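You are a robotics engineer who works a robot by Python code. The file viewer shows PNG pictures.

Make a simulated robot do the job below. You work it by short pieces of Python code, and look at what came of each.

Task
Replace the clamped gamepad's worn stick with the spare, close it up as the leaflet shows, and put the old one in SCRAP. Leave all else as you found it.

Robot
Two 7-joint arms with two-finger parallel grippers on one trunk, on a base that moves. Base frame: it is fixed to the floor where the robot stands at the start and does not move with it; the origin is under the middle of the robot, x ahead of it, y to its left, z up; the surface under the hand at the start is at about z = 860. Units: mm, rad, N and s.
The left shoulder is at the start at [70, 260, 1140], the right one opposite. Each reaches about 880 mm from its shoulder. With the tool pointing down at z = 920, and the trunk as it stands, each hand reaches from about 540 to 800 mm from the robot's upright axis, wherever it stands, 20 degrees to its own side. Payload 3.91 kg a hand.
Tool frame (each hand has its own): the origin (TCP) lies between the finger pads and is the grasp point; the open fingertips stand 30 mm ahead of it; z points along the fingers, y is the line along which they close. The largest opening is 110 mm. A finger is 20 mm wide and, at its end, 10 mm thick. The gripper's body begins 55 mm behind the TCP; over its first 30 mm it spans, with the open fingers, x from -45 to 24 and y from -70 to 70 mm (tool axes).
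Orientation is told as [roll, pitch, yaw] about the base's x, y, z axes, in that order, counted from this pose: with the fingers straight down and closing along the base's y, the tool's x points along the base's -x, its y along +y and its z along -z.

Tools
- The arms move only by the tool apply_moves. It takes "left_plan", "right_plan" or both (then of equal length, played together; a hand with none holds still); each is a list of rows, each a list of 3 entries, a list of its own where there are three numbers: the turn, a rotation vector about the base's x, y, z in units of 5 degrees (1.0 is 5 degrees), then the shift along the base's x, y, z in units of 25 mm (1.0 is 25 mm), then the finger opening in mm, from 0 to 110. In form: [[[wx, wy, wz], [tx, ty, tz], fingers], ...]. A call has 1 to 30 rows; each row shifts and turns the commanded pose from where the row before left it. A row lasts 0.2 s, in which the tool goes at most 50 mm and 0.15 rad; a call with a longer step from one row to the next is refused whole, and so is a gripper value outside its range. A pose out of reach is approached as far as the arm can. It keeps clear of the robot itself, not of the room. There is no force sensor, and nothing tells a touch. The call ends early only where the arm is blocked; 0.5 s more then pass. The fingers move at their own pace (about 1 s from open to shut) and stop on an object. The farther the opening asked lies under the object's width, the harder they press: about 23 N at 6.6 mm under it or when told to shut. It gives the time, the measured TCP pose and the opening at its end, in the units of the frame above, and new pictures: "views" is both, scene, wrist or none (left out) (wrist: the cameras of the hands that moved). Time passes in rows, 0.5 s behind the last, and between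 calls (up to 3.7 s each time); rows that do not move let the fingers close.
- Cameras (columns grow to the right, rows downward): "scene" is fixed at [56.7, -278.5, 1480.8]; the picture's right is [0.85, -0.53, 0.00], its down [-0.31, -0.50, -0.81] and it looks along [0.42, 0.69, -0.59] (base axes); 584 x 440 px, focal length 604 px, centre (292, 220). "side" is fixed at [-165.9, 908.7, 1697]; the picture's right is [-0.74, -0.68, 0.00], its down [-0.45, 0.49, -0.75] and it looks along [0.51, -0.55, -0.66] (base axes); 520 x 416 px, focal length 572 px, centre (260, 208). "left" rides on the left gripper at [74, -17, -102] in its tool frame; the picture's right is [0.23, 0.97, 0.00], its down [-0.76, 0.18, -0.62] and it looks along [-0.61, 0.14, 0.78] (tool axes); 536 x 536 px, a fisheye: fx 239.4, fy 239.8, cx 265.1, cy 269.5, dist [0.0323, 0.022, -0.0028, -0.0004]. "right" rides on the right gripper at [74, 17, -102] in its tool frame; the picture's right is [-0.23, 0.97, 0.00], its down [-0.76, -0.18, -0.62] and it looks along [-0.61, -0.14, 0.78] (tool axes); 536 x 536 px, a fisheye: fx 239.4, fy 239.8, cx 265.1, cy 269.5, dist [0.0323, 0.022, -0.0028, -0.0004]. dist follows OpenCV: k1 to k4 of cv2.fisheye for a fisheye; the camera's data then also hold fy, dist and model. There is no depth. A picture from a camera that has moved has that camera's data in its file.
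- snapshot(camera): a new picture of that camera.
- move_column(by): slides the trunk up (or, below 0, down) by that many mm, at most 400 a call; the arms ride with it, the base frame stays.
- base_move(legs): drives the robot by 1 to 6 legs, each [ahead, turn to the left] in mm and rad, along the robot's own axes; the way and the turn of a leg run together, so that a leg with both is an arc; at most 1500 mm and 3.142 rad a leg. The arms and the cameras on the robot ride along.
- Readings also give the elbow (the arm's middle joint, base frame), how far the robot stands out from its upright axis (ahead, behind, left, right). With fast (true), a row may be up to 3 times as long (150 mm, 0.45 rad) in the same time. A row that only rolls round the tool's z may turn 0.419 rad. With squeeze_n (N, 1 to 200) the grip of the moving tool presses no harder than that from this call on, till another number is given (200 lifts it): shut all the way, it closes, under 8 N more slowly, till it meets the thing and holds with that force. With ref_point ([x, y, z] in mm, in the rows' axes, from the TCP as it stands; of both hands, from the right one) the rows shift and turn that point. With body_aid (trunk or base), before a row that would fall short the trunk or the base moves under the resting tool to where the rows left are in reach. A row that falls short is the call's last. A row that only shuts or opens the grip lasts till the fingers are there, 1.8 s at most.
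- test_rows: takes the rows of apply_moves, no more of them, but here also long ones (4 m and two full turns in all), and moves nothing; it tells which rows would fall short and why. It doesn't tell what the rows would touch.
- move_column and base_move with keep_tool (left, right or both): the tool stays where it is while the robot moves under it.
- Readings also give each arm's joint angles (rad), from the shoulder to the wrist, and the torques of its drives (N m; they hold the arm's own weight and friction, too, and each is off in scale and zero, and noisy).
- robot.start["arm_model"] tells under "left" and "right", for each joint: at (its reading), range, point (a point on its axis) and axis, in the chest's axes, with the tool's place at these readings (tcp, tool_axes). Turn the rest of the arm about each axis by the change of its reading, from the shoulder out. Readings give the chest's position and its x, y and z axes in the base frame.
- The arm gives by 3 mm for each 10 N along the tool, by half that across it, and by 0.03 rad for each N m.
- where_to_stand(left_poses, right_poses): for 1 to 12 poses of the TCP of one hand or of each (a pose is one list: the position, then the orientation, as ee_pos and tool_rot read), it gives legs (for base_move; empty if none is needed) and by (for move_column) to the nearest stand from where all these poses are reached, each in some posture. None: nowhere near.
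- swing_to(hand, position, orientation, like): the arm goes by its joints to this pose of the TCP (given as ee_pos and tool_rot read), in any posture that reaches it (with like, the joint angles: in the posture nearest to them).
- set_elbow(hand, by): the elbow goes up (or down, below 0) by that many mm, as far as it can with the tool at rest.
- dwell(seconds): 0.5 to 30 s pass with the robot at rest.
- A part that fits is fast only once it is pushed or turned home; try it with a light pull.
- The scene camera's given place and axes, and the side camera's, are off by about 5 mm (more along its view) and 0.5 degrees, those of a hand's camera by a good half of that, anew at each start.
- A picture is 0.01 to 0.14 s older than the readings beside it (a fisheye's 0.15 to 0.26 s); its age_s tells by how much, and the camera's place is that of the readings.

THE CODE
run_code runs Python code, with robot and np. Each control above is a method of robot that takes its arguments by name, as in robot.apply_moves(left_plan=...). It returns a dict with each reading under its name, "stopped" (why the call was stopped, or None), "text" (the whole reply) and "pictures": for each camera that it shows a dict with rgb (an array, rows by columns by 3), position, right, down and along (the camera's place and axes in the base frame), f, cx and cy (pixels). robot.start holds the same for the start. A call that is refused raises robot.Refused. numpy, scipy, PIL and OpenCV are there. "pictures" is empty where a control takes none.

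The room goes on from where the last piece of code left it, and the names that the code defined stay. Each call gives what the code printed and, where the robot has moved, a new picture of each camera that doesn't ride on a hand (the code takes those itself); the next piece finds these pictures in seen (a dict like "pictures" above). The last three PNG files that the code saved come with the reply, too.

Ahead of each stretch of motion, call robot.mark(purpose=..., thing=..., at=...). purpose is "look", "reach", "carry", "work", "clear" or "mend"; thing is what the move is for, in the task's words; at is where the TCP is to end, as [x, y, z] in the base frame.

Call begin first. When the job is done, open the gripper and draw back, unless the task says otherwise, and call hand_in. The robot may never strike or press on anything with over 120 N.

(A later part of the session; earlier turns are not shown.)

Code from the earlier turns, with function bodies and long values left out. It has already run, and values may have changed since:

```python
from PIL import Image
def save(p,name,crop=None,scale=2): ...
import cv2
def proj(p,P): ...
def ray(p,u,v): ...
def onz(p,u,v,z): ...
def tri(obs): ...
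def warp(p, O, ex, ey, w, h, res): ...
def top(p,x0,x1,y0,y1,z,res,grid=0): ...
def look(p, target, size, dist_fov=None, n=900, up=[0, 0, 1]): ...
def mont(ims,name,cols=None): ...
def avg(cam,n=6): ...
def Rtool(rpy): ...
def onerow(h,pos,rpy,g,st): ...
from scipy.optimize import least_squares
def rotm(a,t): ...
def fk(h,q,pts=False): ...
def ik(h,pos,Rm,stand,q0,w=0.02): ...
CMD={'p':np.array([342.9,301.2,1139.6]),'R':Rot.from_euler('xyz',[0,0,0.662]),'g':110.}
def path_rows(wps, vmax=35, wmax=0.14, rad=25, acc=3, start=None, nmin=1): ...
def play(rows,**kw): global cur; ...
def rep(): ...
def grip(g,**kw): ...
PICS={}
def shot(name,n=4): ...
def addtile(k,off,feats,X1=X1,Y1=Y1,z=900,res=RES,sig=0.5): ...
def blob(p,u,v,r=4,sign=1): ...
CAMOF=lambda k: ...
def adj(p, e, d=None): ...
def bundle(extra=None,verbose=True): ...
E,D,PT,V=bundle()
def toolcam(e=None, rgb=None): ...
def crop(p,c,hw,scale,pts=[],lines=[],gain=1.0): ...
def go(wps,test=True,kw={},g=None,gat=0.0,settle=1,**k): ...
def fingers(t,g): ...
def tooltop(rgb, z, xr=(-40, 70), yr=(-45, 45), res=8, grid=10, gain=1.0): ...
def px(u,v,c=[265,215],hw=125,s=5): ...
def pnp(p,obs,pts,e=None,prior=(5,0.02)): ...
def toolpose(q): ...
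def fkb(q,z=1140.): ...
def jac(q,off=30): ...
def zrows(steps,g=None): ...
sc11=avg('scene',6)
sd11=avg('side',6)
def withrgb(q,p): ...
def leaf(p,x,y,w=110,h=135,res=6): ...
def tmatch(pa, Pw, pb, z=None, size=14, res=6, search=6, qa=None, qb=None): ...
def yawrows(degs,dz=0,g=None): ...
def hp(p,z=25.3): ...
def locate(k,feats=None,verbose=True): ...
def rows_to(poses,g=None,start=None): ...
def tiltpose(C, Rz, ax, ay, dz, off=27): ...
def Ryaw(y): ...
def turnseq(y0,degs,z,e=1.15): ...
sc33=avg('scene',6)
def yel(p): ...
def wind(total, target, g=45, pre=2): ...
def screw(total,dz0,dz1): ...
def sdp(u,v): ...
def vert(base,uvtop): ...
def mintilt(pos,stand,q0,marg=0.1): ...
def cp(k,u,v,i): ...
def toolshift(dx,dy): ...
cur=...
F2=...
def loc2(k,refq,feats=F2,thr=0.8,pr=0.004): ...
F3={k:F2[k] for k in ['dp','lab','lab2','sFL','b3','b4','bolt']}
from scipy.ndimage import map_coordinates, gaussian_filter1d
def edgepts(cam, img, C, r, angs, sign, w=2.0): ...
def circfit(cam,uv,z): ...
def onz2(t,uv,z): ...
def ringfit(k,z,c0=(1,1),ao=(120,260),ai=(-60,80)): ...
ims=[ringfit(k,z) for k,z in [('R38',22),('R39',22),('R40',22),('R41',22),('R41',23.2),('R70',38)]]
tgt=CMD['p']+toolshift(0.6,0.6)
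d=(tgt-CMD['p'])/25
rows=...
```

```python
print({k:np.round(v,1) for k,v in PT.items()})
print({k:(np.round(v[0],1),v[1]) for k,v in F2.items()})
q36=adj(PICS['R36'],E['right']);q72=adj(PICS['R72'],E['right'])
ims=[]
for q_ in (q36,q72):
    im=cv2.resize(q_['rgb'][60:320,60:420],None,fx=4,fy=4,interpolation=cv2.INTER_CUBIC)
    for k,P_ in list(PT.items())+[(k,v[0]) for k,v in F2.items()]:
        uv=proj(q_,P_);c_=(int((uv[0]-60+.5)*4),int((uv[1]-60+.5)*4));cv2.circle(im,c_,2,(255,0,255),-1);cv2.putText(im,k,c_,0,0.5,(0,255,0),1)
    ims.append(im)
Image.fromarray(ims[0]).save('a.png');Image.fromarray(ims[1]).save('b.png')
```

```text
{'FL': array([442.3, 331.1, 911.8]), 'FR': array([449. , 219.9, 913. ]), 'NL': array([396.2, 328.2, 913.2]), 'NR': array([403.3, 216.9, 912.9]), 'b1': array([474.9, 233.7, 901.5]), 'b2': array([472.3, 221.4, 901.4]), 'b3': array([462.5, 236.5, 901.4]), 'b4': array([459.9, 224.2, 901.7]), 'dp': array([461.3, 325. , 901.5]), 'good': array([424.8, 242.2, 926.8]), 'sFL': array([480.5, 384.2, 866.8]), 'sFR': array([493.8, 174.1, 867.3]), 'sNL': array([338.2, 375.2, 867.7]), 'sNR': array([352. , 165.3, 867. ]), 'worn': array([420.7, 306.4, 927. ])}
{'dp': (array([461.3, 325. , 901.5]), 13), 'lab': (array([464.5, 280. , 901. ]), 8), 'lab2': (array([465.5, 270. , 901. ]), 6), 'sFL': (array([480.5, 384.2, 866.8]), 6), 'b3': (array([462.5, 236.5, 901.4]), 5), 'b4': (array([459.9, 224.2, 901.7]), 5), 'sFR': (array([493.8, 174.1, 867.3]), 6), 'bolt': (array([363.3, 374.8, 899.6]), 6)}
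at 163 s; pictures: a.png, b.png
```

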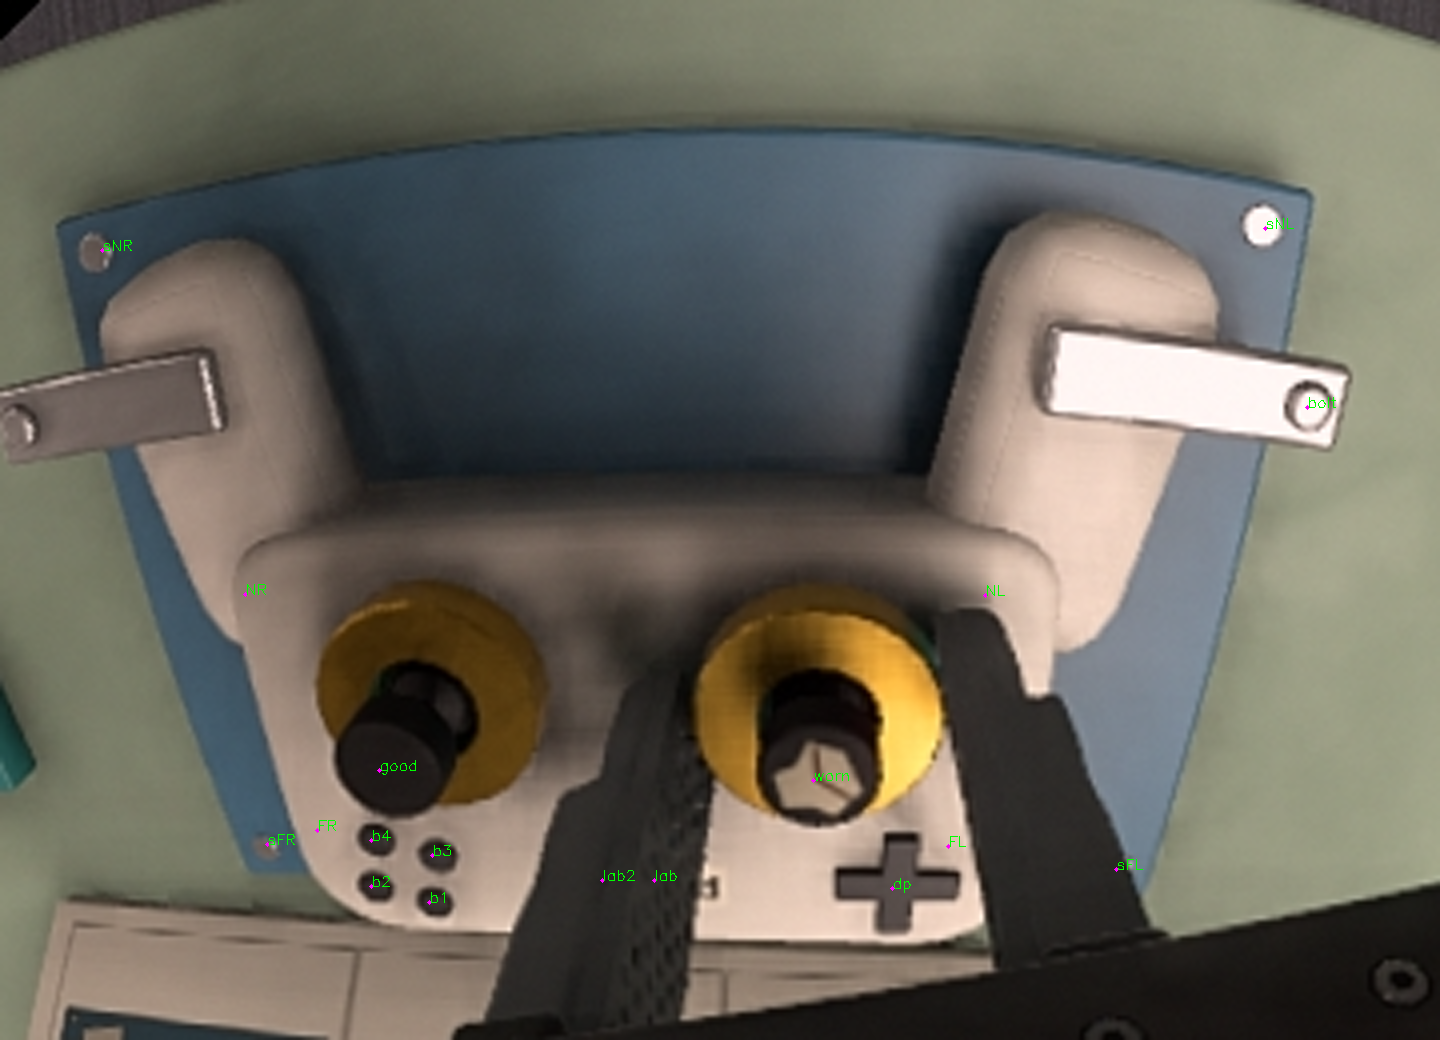

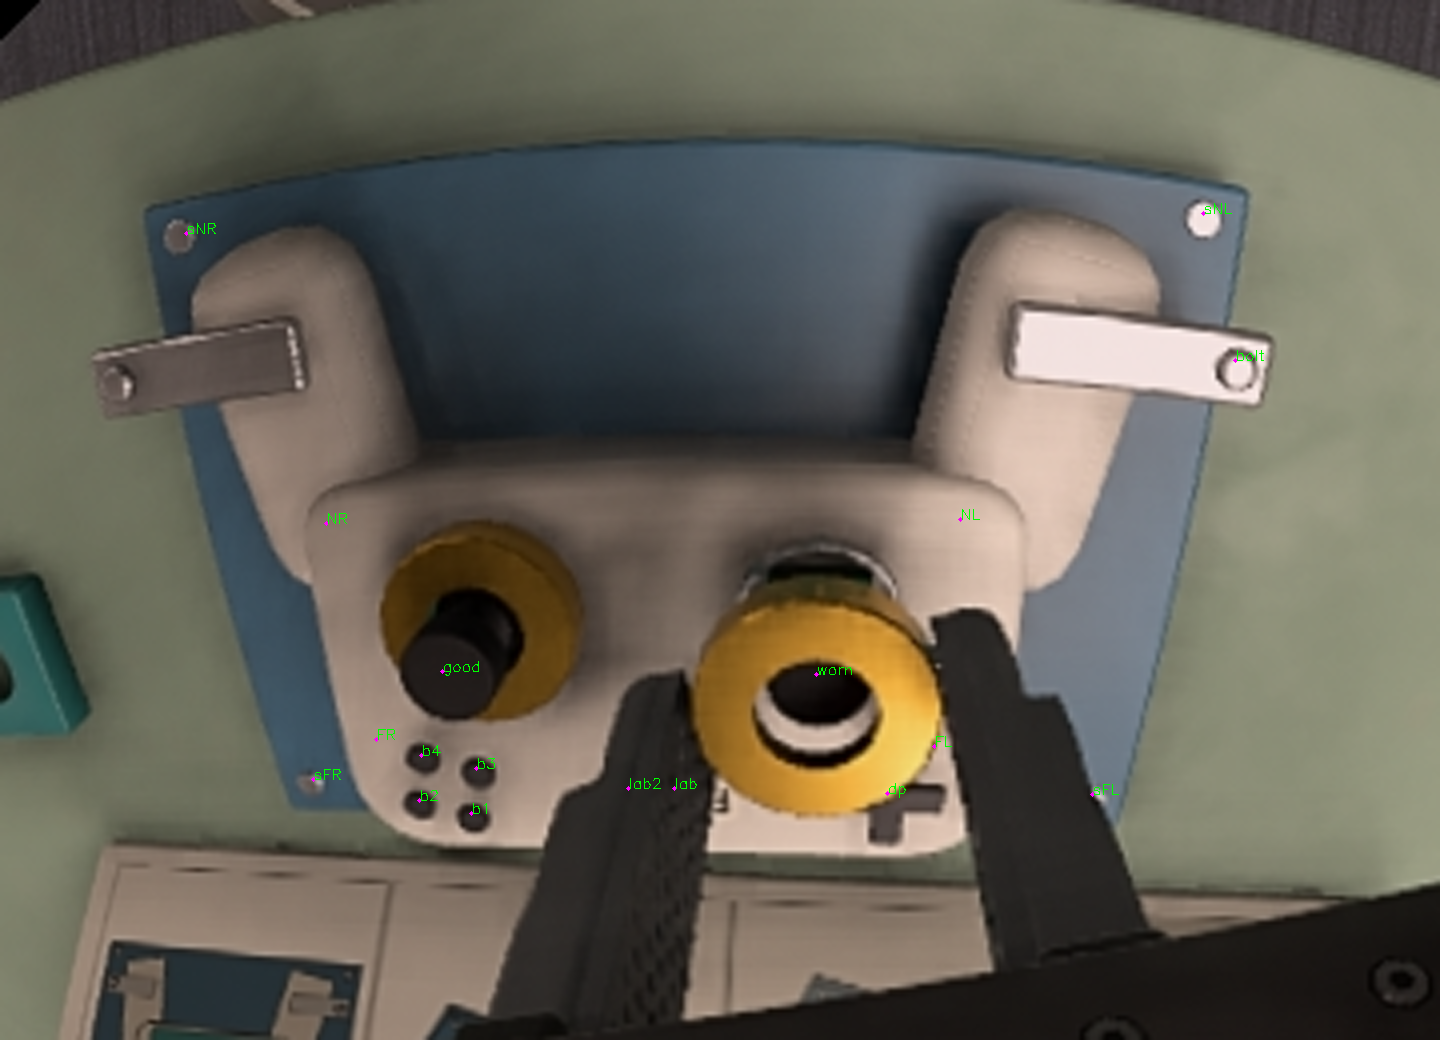

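```python
F4={'sNL':(PT['sNL'],6),'sNR':(PT['sNR'],6),'sFR':(PT['sFR'],5),'b1':(PT['b1'],5),'b2':(PT['b2'],5),'b3':(PT['b3'],5),'b4':(PT['b4'],5),'bolt':F2['bolt'],'boltR':(np.array([376.4,167.1,899.6]),6),'good':(PT['good'],10)}
# centres read from the R36 crop (4x, origin 60,60)
o36={'sNL':(1262,225),'sNR':(95,253),'sFR':(266,847),'b1':(435,902),'b2':(376,886),'b3':(438,856),'b4':(376,839),'bolt':(1308,406),'dp':(897,886),'good':(393,767)}
o36={k:np.array(v)/4+60-0.5 for k,v in o36.items()}
P36={k:(PT[k] if k in PT else F2[k][0]) for k in o36}
Q36=pnp(PICS['R36'],o36,P36,prior=(5,0.004));print(toolpose(Q36))
def ringaxis(q,k,z):
    tp=toolpose(q);Rt=Rtool(tp[1])
    return tp[0]+Rt@np.array([k[0],k[1],z])
a=loc2('R36',Q36,F4);b=loc2('R72',Q36,F4)
im1=ringfit('R36',23.5,ao=(100,140),ai=(-60,80));im2=ringfit('R36',23.5,ao=(220,260),ai=(-60,80))
im3=ringfit('R72',23.5)
mont([im1,im2,im3],'a.png',3)
```

```text
d [-0.3 -3.2  0.8] [16.4 -3.1 -0.7] res [ 0.2  0.4  1.  -0.7  0.3 -0.1 -0.1 -0.   0.1  0.3  0.  -0.2  0.1  0.5 -0.2 -0.5  0.1 -0.9 -1.2  1. ]
(array([420.283, 305.278, 937.006]), array([ 0.014, -0.007,  0.327]))
R36 ['sNL', 'sNR', 'sFR', 'b1', 'b2', 'b3', 'b4', 'bolt', 'boltR', 'good'] d [-0.2 -2.4  0.7] [12.4 -2.4 -1.5] res [ 0.1 -0.   0.2  0.1  0.1 -0.  -0.1 -0.  -0.1 -0.  -0.1 -0.  -0.1 -0.   0.1 -0.   0.2  0.1 -0.2 -0. ]
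    cmd [420.9 306.9 939.6] pnp [420.31 305.58 936.81] [ 0.011 -0.005  0.326] at40 [420.35 306.04 896.81]
R72 ['sNL', 'sNR', 'sFR', 'b1', 'b2', 'b3', 'b4', 'bolt', 'boltR', 'good'] d [-1.6 -2.4 -0.5] [ 9.2 -3.7  4.1] res [ 0.1 -0.1  0.3  0.6 -0.1 -0.1 -0.1  0.  -0.  -0.  -0.1 -0.  -0.  -0.1  0.3  0.   0.   0.2 -0.2 -0.4]
    cmd [422.4 308.1 966. ] pnp [420.03 305.46 965.41] [0.01  0.001 0.327] at40 [419.87 305.82 925.41]
R36 23.5 [-0.26  0.04 19.04  9.47] 0.13
R36 23.5 [-0.09  0.05 18.63  9.35] 0.15
R72 23.5 [ 1.33  0.24 18.85  9.26] 0.16
at 163 s; pictures: a.png
```

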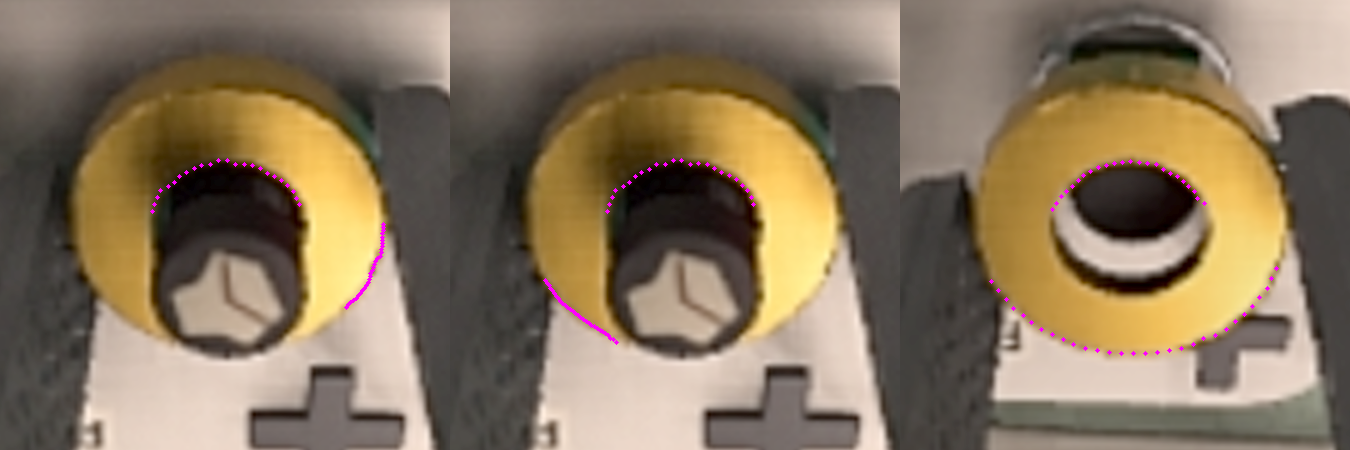

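```python
def capfit(k,z,angs,r=8.5,c0=(0,0),sign=1,free=False):
    p=PICS[k];t=toolcam(E['right'],p['rgb']);img=p['rgb'].astype(float).mean(2)
    C=np.array([c0[0],c0[1],z],float)
    for it in range(3):
        uv=edgepts(t,img,C,r,np.radians(angs),sign,w=1.6);P=onz2(t,uv,z)
        if free:
            s=least_squares(lambda c:np.hypot(*(P-c[:2]).T)-c[2],[C[0],C[1],r],loss='soft_l1',f_scale=0.1)
        else:
            s=least_squares(lambda c:np.hypot(*(P-c[:2]).T)-r,C[:2],loss='soft_l1',f_scale=0.1)
        C[:2]=s.x[:2]
    print(k,z,s.x.round(2),np.std(s.fun).round(2))
    return crop(p,proj(t,C),30,7,pts=list(uv),gain=1.4)
ims=[capfit('R72',38.4,np.linspace(145,235,20)),capfit('R36',9.8,np.linspace(100,280,30)),capfit('R36',9.8,np.linspace(100,280,30),free=True),capfit('R69',10.2,np.linspace(110,270,30),free=True),capfit('R69',10.2,np.linspace(110,270,30)),capfit('R68',10.3,np.linspace(150,230,30))]
mont(ims,'a.png',3)
```

```text
R72 38.4 [-1.28 -0.02] 0.14
R36 9.8 [-0.9   0.17] 0.18
R36 9.8 [-0.48  0.24  8.84] 0.13
R69 10.2 [0.74 0.52 8.7 ] 0.13
R69 10.2 [0.49 0.47] 0.14
R68 10.3 [0.53 0.22] 0.12
at 163 s; pictures: a.png
```

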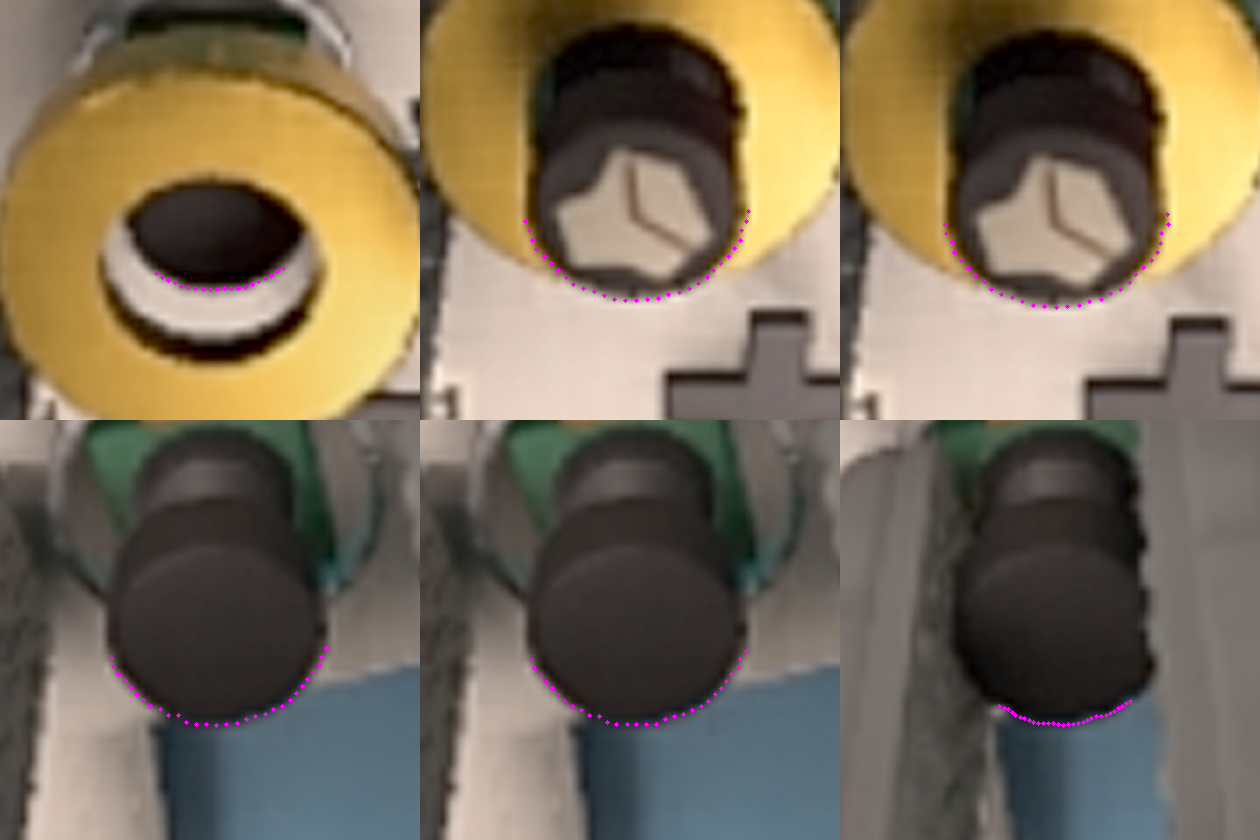

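```python
robot.mark(purpose="carry",thing="ring",at=[423.5,308.55,940])
rows=[[[0,0,0],[0.8/25,0.3/25,-1.5/25],22.0],[[0,0,0],[0.3/25,0.15/25,-3/25],22.0]]+zrows([-3.5,-3.5,-2.5,-1.0,0,0])
play(rows)
shot('R73',6);b=loc2('R73',Q36,F4)
mont([ringfit('R73',23.2),capfit('R73',23.4,np.linspace(100,260,30)),crop(PICS['R73'],[265,230],45,8,gain=1.4)],'a.png',3)
```

```text
t 165.1 cmd [423.5 308.5 951. ] [0.    0.    0.325] 22.0 | meas [422.2, 307.8, 950.5] [0.001, 0.001, 0.332] 37.5 d [-1.3 -0.7 -0.5]
   q [2.07, -0.038, -2.124, 1.583, -0.988, 0.494, -2.752] tau [23.17, 5.07, 7.03, -4.6, -0.12, 0.02, -0.2] chest [-0.8, 0.8, 1141.2]
R73 ['sNL', 'sNR', 'sFR', 'b1', 'b2', 'b3', 'b4', 'bolt', 'boltR', 'good'] d [-1.  -4.5 -1.3] [ 8.7 -3.7  3. ] res [ 0.1 -0.1  0.3 -0.1  0.3  0.2 -0.2 -0.1 -0.1  0.1 -0.2  0.  -0.1 -0.1  0.1  0.1 -0.   0.4 -0.1 -0.3]
    cmd [423.5  308.55 951.  ] pnp [421.26 306.06 950.38] [ 0.01  -0.002  0.333] at40 [421.2  306.46 910.38]
R73 23.2 [ 1.41  0.35 18.8   9.13] 0.15
R73 23.4 [-0.1   0.32] 0.35
at 165 s; pictures: scene, side
```

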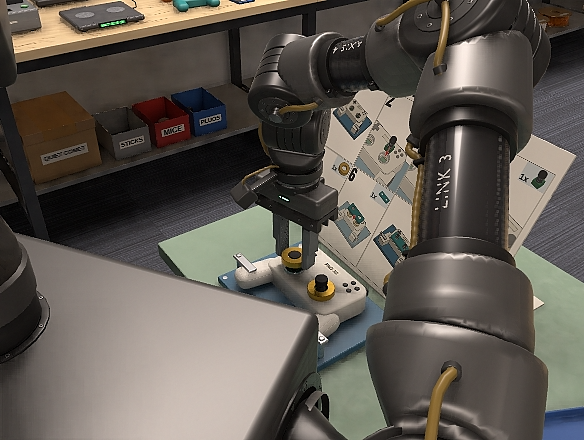

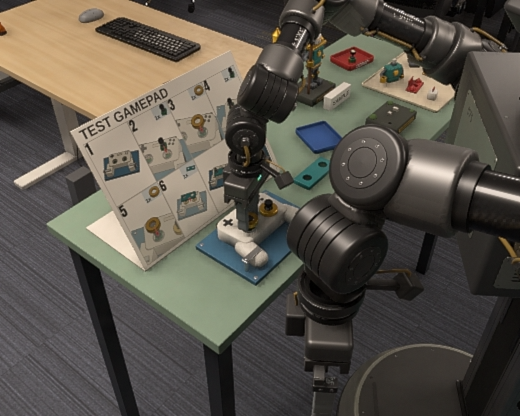

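```python
robot.mark(purpose="carry",thing="ring",at=[423.4,308.5,937.2])
rows=[[[0,0,0],[-0.1/25,-0.05/25,-2.5/25],22.0]]+zrows([-4.5,-3.5,-2.2,-1.1,0,0])
play(rows)
shot('R74',6);b=loc2('R74',Q36,F4)
z_=toolpose(b)[0][2]-927
mont([ringfit('R74',23.2,ao=(220,260)),capfit('R74',z_,np.linspace(100,260,30)),crop(PICS['R74'],[265,230],45,5,gain=1.4)],'a.png',3)
```

```text
t 166.6 cmd [423.4 308.5 937.2] [0.    0.    0.325] 22.0 | meas [421.5, 307.1, 937.9] [0.003, 0.001, 0.331] 37.4 d [-1.9 -1.4  0.7]
   q [2.047, -0.04, -2.133, 1.588, -0.977, 0.464, -2.747] tau [21.48, 5.11, 6.31, -3.18, -0.3, 0.36, -0.2] chest [-0.9, 0.8, 1141.2]
R74 ['sNL', 'sNR', 'b1', 'b2', 'b3', 'b4', 'bolt', 'boltR', 'good'] d [-0.3 -2.9 -0.5] [10.7 -4.1  2.5] res [ 0.2 -0.1  0.3  0.2 -0.2 -0.   0.1  0.  -0.2 -0.  -0.1  0.   0.1 -0.1  0.2  0.2 -0.2 -0.1]
    cmd [423.4 308.5 937.2] pnp [421.34 305.87 937.46] [ 0.012 -0.004  0.333] at40 [421.35 306.39 897.46]
R74 23.2 [ 1.24  0.21 18.62  9.34] 0.1
R74 10.455498104153321 [ 0.51 -0.02] 0.16
at 167 s; pictures: scene, side, a.png
```

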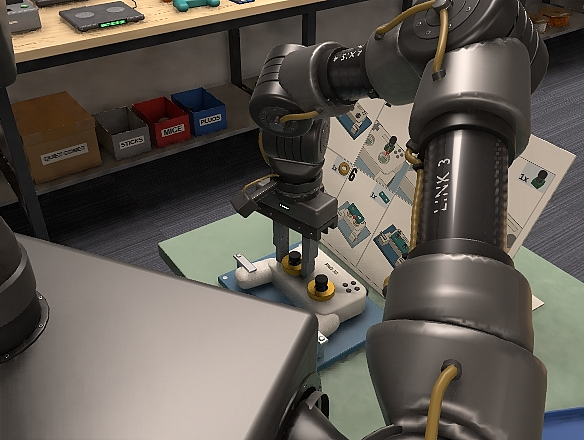

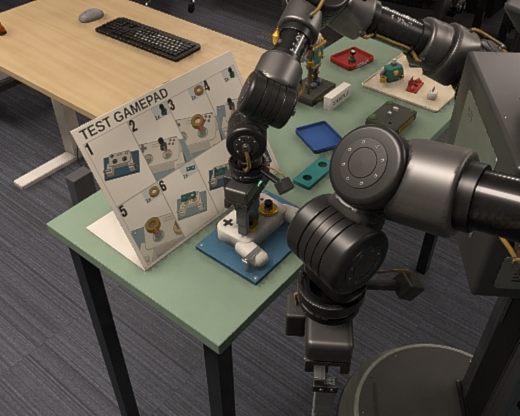

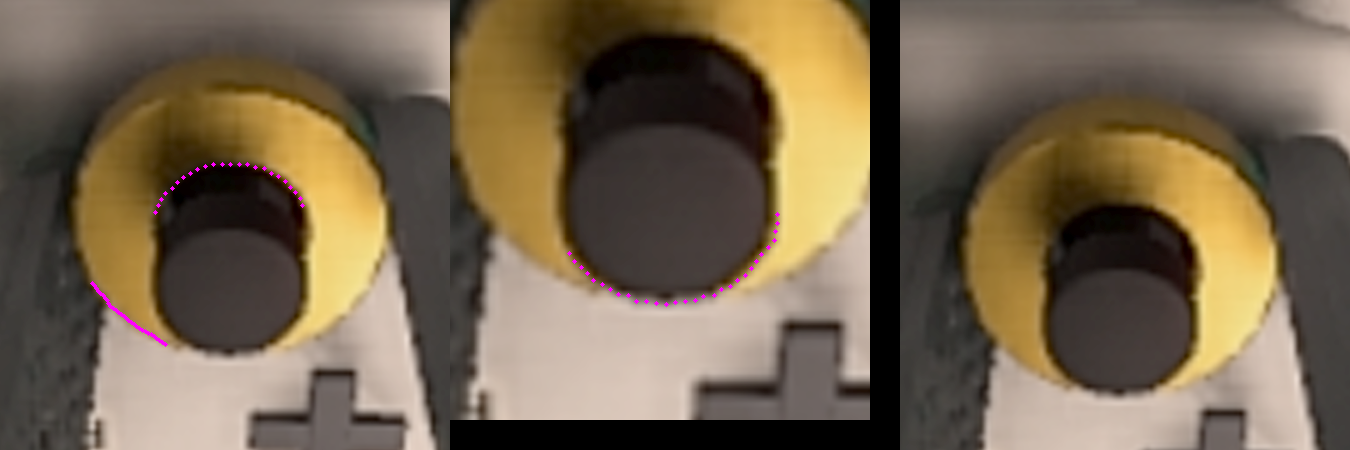

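```python
robot.mark(purpose="work",thing="ring",at=[423.1,308.3,935.2])
rows=screw(-310,-1.7,-0.3);rows[0][1][0]=-0.3/25;rows[0][1][1]=-0.2/25
rows+=zrows([0,0])
t_=robot.test_rows(right_plan=rows);print(t_['text'])
if 'every row' in t_['text']:
    play(rows)
    shot('R75',6)
    def rt(k): return crop(PICS[k],[265,230],55,5,gain=1.3)
    mont([rt(k) for k in ['R28','R34','R37','R75']],'a.png',2)
```

```text
every row is in reach
t 170.3 cmd [423.1 308.3 935.2] [0.    0.    1.198] 22.0 | meas [422.0, 306.7, 936.7] [-0.001, -0.003, 1.199] 37.2 d [-1.1 -1.6  1.5]
   q [1.901, 0.012, -1.885, 1.532, -1.271, 0.339, 2.553] tau [20.71, 4.17, 7.08, -2.24, -0.37, 0.39, -0.17] chest [-1.0, 0.9, 1141.0]
at 170 s; pictures: scene, side, a.png
```

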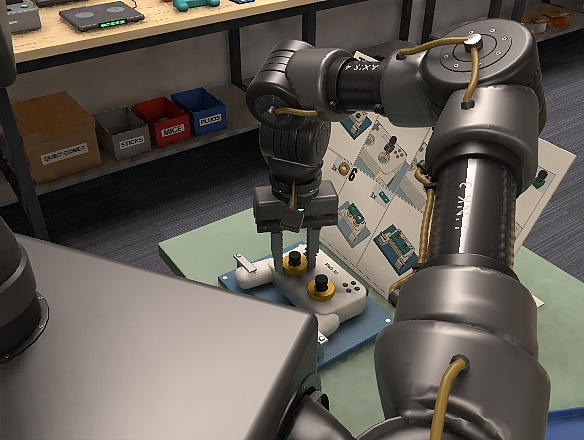

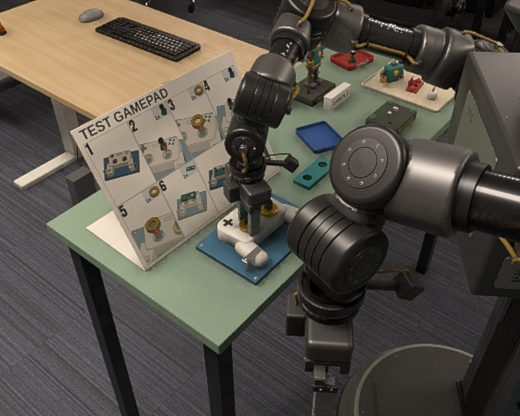

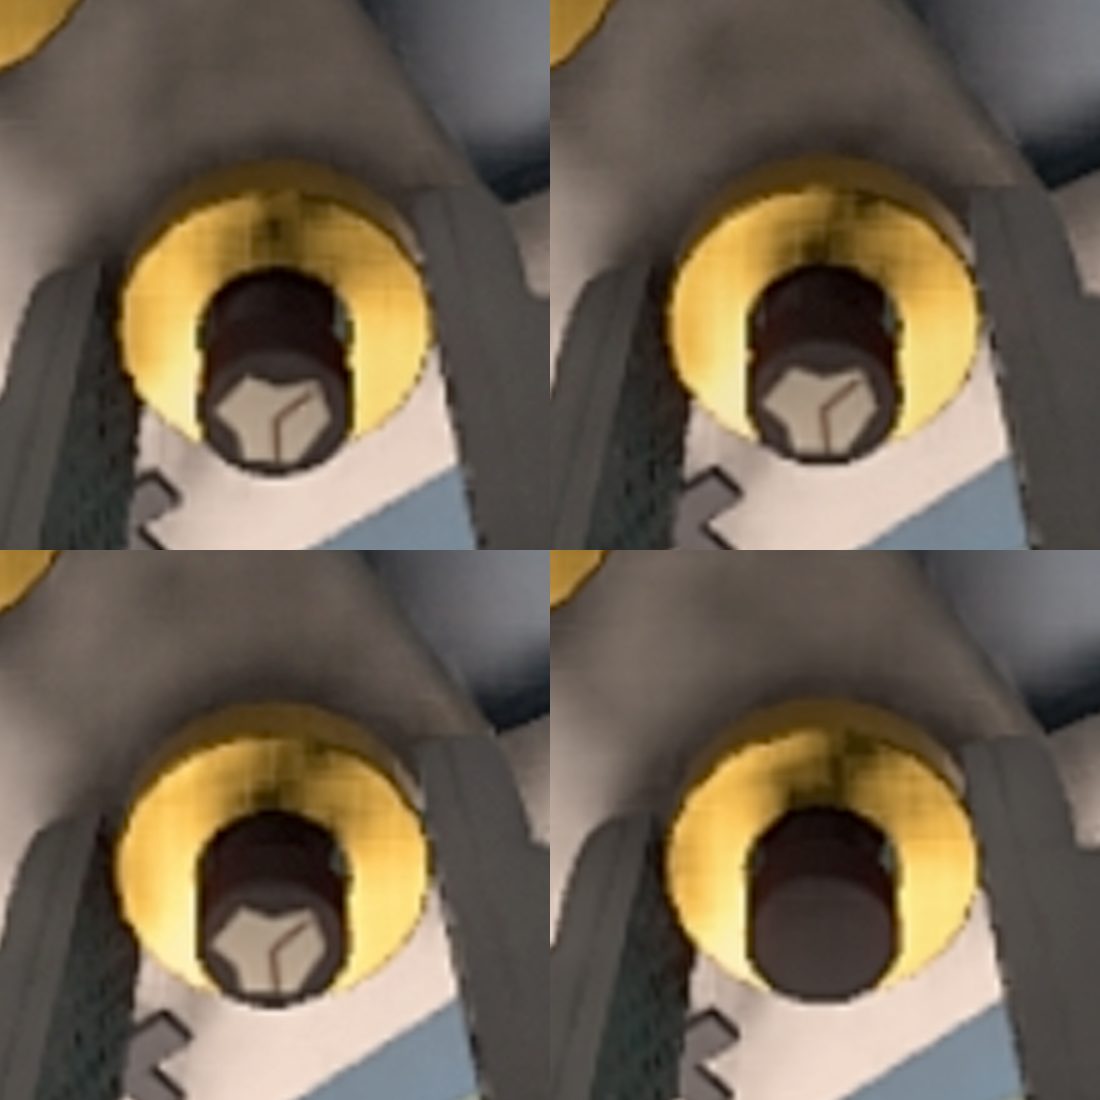

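```python
def ringh(k):
    a=PICS[k]['rgb'].astype(float)
    Y=a[...,0]-a[...,2];G=a.mean(2)
    def edge(img,u0,v0,v1,sign):
        vs=np.arange(v0,v1,0.05);res=[]
        for u in u0:
            v=map_coordinates(img,[vs,np.full_like(vs,u)],order=3);g=gaussian_filter1d(v,12,order=1)*sign
            res.append(vs[np.argmax(g)])
        return np.array(res)
    us=np.arange(256,275.)
    e1=edge(G,us,222,236,-1);e2=edge(G,us,258,276,1)
    c1=np.polyfit(us-265,e1,2);c2=np.polyfit(us-265,e2,2)
    v1=c1[2]-c1[1]**2/4/c1[0];v2=c2[2]-c2[1]**2/4/c2[0]
    print(k,PICS[k]['cmd']['p'],round(PICS[k]['cmd']['R'].as_euler('xyz')[2],2),'hole',round(v1,2),round(265-c1[1]/2/c1[0],1),'cap',round(v2,2),round(265-c2[1]/2/c2[0],1),'diff',round(v2-v1,2))
for k in ['R28','R29','R34','R37','R75','R32','R33','R36','R74']:
    try: ringh(k)
    except Exception as e: print(k,e)
sc75=avg('scene',8)
mont([crop(p_,[303,272],32,7) for p_ in (sc11,sc33,sc75)],'a.png',3)
for p_ in (sc11,sc33,sc75): print(np.round(yel(p_)[270:280,288:293].mean(1),2))
```

```text
R28 [420.7 305.9 934.6] 1.25 hole 227.65 264.7 cap 270.11 264.6 diff 42.46
R29 [420.7 305.9 941.6] 1.25 hole 227.56 264.7 cap 269.71 264.7 diff 42.15
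R34 [420.9 306.9 935.2] 1.2 hole 226.67 264.3 cap 267.75 264.1 diff 41.08
R37 [420.9 306.9 936.6] 1.2 hole 226.09 264.0 cap 266.33 263.9 diff 40.24
R75 [423.1 308.3 935.2] 1.2 hole 225.31 263.3 cap 265.5 263.8 diff 40.19
R32 [421.923 307.686 943.5  ] -2.5 hole 223.85 264.5 cap 263.18 263.9 diff 39.34
R33 [419.91  306.633 943.3  ] 0.32 hole 223.26 264.2 cap 262.78 264.2 diff 39.52
R36 [420.9 306.9 939.6] 0.32 hole 226.53 264.2 cap 266.29 264.5 diff 39.77
R74 [423.4 308.5 937.2] 0.32 hole 225.02 263.7 cap 263.9 263.3 diff 38.88
[0.31 0.43 0.34 0.34 0.35 0.28 0.1  0.06 0.05 0.05]
[0.43 0.31 0.33 0.33 0.3  0.18 0.08 0.05 0.05 0.05]
[0.41 0.32 0.33 0.31 0.25 0.18 0.09 0.05 0.05 0.05]
at 170 s; pictures: a.png
```

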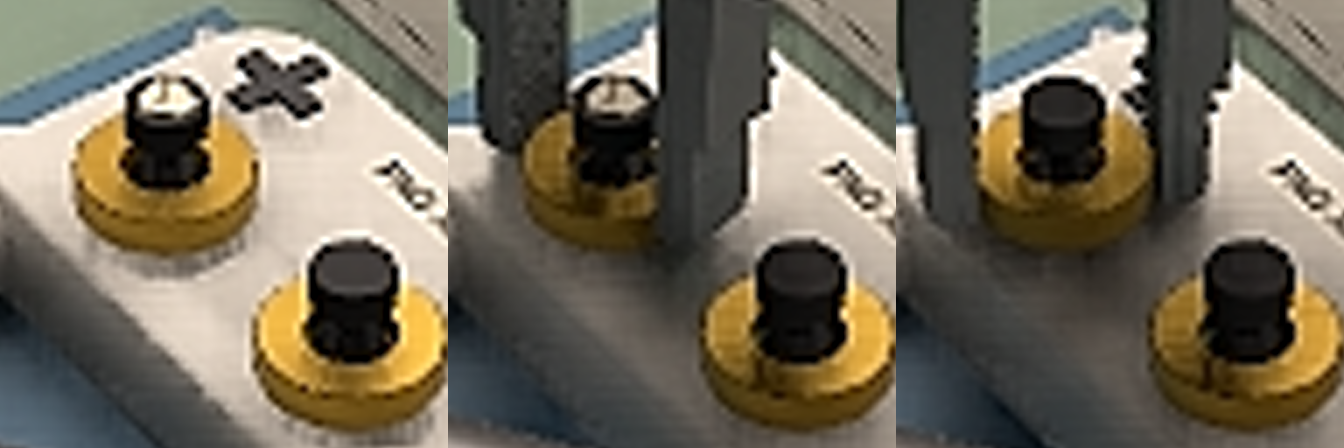

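```python
robot.mark(purpose="work",thing="ring",at=[423.2,308.4,935.0])
rows=wind(310,[423.3,308.45,937.0],g=45)+[[[0,0,0],[0,0,0],22.0]]
t_=robot.test_rows(right_plan=rows);print(t_['text'])
if 'every row' in t_['text']:
    play(rows)
    shot('R76',3);ringh('R76');b=loc2('R76',Q36,F4)
    rows=screw(-310,-2.0,0.0);rows[0][1][0]=-0.2/25;rows[0][1][1]=-0.15/25
    rows+=zrows([0,0])
    play(rows)
    shot('R77',6);ringh('R77')
    mont([rt(k) for k in ['R28','R76','R77']],'a.png',3)
```

```text
every row is in reach
STOPPED stopped in row 11 (right hand): the arm was blocked; the commanded pose is now the measured one
time: 173.7
left_ee_pos: [45.8, 577.5, 1122.6]
left_tool_rot: [0.002, 0.001, 0.66]
left_finger_gap: 109.8
left_joint angles: [-0.199, 2.365, 0.417, 2.063, -1.239, 0.724, 2.445]
left_joint torques: [8.84, 10.9, 6.0, -5.09, -0.02, 0.14, -0.04]
left_elbow: [-196.3, 497.7, 1405.5]
right_ee_pos: [453.2, 292.7, 936.4]
right_tool_rot: [0.056, 0.032, -2.881]
right_finger_gap: 36.7
right_joint angles: [2.103, -0.068, -2.271, 1.574, -0.906, 0.525, 0.445]
right_joint torques: [22.82, 3.76, 9.62, -4.14, 2.03, 0.21, -0.64]
right_elbow: [449.6, 83.1, 1313.3]
right joints allow a turn about the tool's z of: [2.793, -3.491]
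trunk travel left (down, up): [-650.0, 290.0]
robot x, y, heading: [2.7, -1.9, 0.659]
stands out: [624.0, 284.0, 600.0, 324.0]
chest position: [1.2, -0.3, 1139.8]
chest axes: [[0.7897, 0.6135, -0.001], [-0.6135, 0.7897, 0.0], [0.0008, 0.0006, 1.0]]
stopped in row 11 (right hand): the arm was blocked; the commanded pose is now the measured one
t 173.7 cmd [423.3 308.4 937. ] [0.    0.    0.325] 22.0 | meas [453.2, 292.7, 936.4] [0.056, 0.032, -2.881] 36.7 d [ 29.9 -15.8  -0.6]
   q [2.103, -0.068, -2.271, 1.574, -0.906, 0.525, 0.445] tau [22.82, 3.76, 9.62, -4.14, 2.03, 0.21, -0.64] chest [1.2, -0.3, 1139.8]
R76 [423.3  308.45 937.  ] 0.32 hole 222.52 266.5 cap 271.03 267.2 diff 48.51
R76 ['b1', 'b2', 'b3', 'b4'] d [ 1.  -0.2 -1.8] [-0.1  0.1 -0.3] res [-0.   0.1 -0.1 -0.1  0.1 -0.3 -0.   0.3]
    cmd [423.3  308.45 937.  ] pnp [453.35 292.3  935.79] [ 0.057  0.035 -2.885] at40 [455.27 290.45 895.88]
t 176.3 cmd [423.1 308.3 935. ] [0.    0.    1.198] 22.0 | meas [458.4, 293.0, 935.6] [0.031, 0.021, 0.562] 20.1 d [ 35.3 -15.3   0.6]
   q [1.778, 0.11, -1.696, 1.463, -1.463, 0.243, 3.021] tau [20.9, -4.43, 11.8, 1.48, 2.15, 2.67, -0.32] chest [2.7, -0.8, 1139.6]
R77 [423.1 308.3 935. ] 1.2 hole 229.08 262.5 cap 282.41 240.4 diff 53.34
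at 176 s; pictures: scene, side, a.png
```

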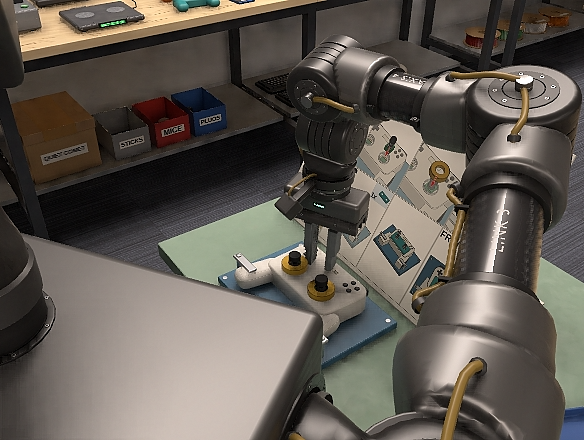

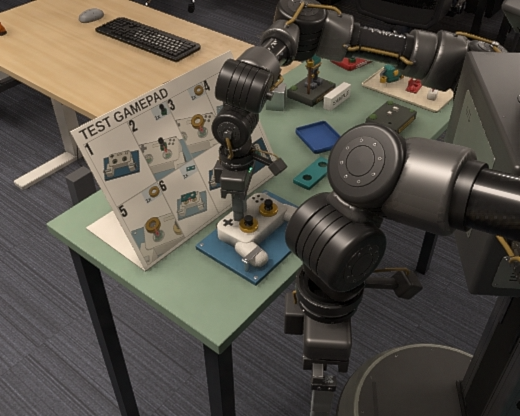

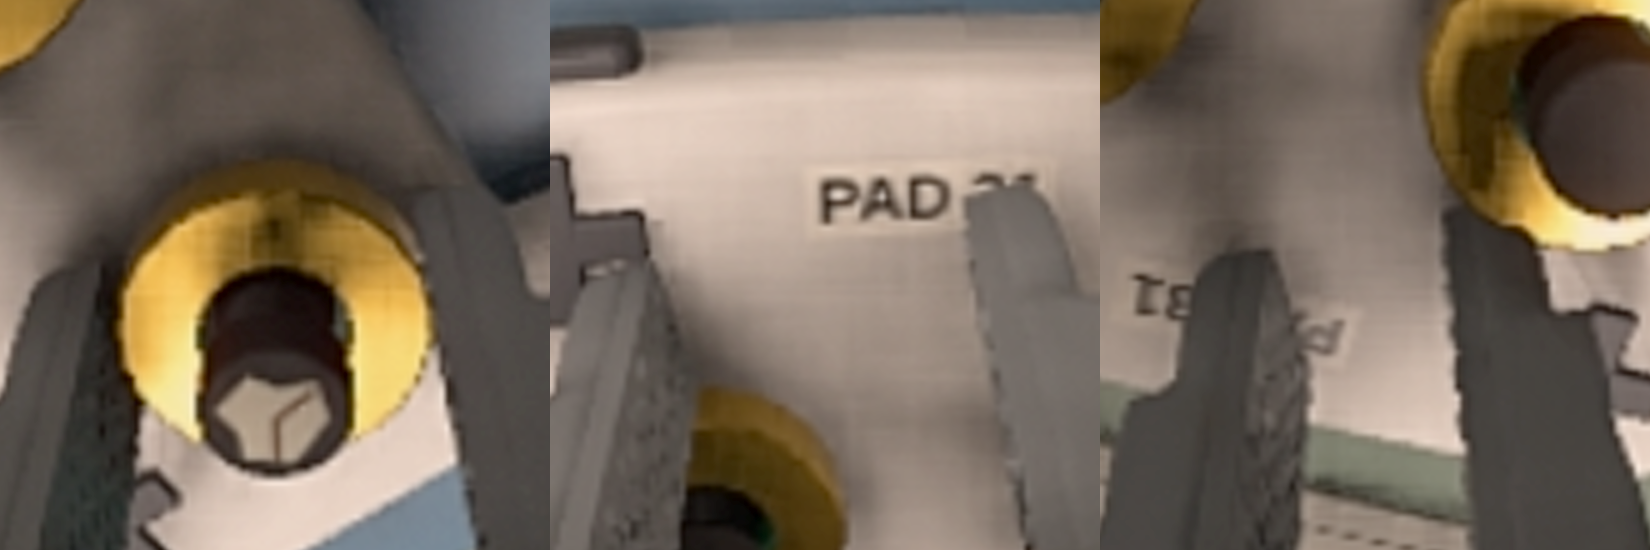

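```python
print(cur['text'])
sc77=avg('scene',8);sd77=avg('side',8)
Image.fromarray(PICS['R77']['rgb']).resize((1072,1072),Image.BICUBIC).save('a.png')
Image.fromarray(PICS['R76']['rgb']).resize((1072,1072),Image.BICUBIC).save('b.png')
mont([crop(sc11,[305,275],60,6),crop(sc77,[305,275],60,6),crop(sd11,[250,225],60,6),crop(sd77,[250,225],60,6)],'c.png',2)
for r_ in wind(310,CMD['p']+np.array([0.2,0.15,1.8]),g=45): print(np.round(r_[0],2),np.round(r_[1],3),r_[2])
```

```text
time: 176.3
left_ee_pos: [44.9, 576.3, 1122.1]
left_tool_rot: [0.002, 0.002, 0.661]
left_finger_gap: 109.8
left_joint angles: [-0.194, 2.361, 0.414, 2.065, -1.243, 0.724, 2.442]
left_joint torques: [9.3, 11.0, 6.0, -4.98, -0.11, 0.16, 0.0]
left_elbow: [-193.7, 499.9, 1407.0]
right_ee_pos: [458.4, 293.0, 935.6]
right_tool_rot: [0.031, 0.021, 0.562]
right_finger_gap: 20.1
right_joint angles: [1.778, 0.11, -1.696, 1.463, -1.463, 0.243, 3.021]
right_joint torques: [20.9, -4.43, 11.8, 1.48, 2.15, 2.67, -0.32]
right_elbow: [519.0, 56.1, 1216.3]
right hand out of reach, approached as far as the arm can: row 9 (row 9: joint 5, 7 at its end (1 is at the shoulder); short by 1.0 mm and 0.244 rad)
right joints allow a turn about the tool's z of: [0.0, -6.283]
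trunk travel left (down, up): [-650.0, 290.0]
robot x, y, heading: [2.8, -1.8, 0.659]
stands out: [592.0, 284.0, 599.0, 337.0]
chest position: [2.7, -0.8, 1139.6]
chest axes: [[0.7901, 0.613, -0.0017], [-0.613, 0.7901, 0.0016], [0.0023, -0.0002, 1.0]]
[0 0 0] [0 0 0] 45.0
[0 0 0] [0 0 0] 45.0
[0.  0.  1.6] [0.008 0.006 0.022] 45.0
[0.  0.  3.2] [0. 0. 0.] 45.0
[0.   0.   4.32] [0. 0. 0.] 45.0
[0.   0.   4.32] [0. 0. 0.] 45.0
[0.   0.   4.32] [0. 0. 0.] 45.0
[0.   0.   4.32] [0. 0. 0.] 45.0
[0.   0.   4.32] [0. 0. 0.] 45.0
[0.   0.   4.32] [0. 0. 0.] 45.0
[0.   0.   4.32] [0. 0. 0.] 45.0
[0.   0.   4.32] [0. 0. 0.] 45.0
[0.   0.   4.32] [0. 0. 0.] 45.0
[0.   0.   4.32] [0. 0. 0.] 45.0
[0.   0.   4.32] [0. 0. 0.] 45.0
[0.   0.   4.32] [0. 0. 0.] 45.0
[0.  0.  3.2] [0. 0. 0.] 45.0
[0.  0.  1.6] [0.    0.    0.032] 45.0
[0.  0.  0.6] [0.    0.    0.018] 45.0
at 176 s; pictures: a.png, b.png, c.png
```

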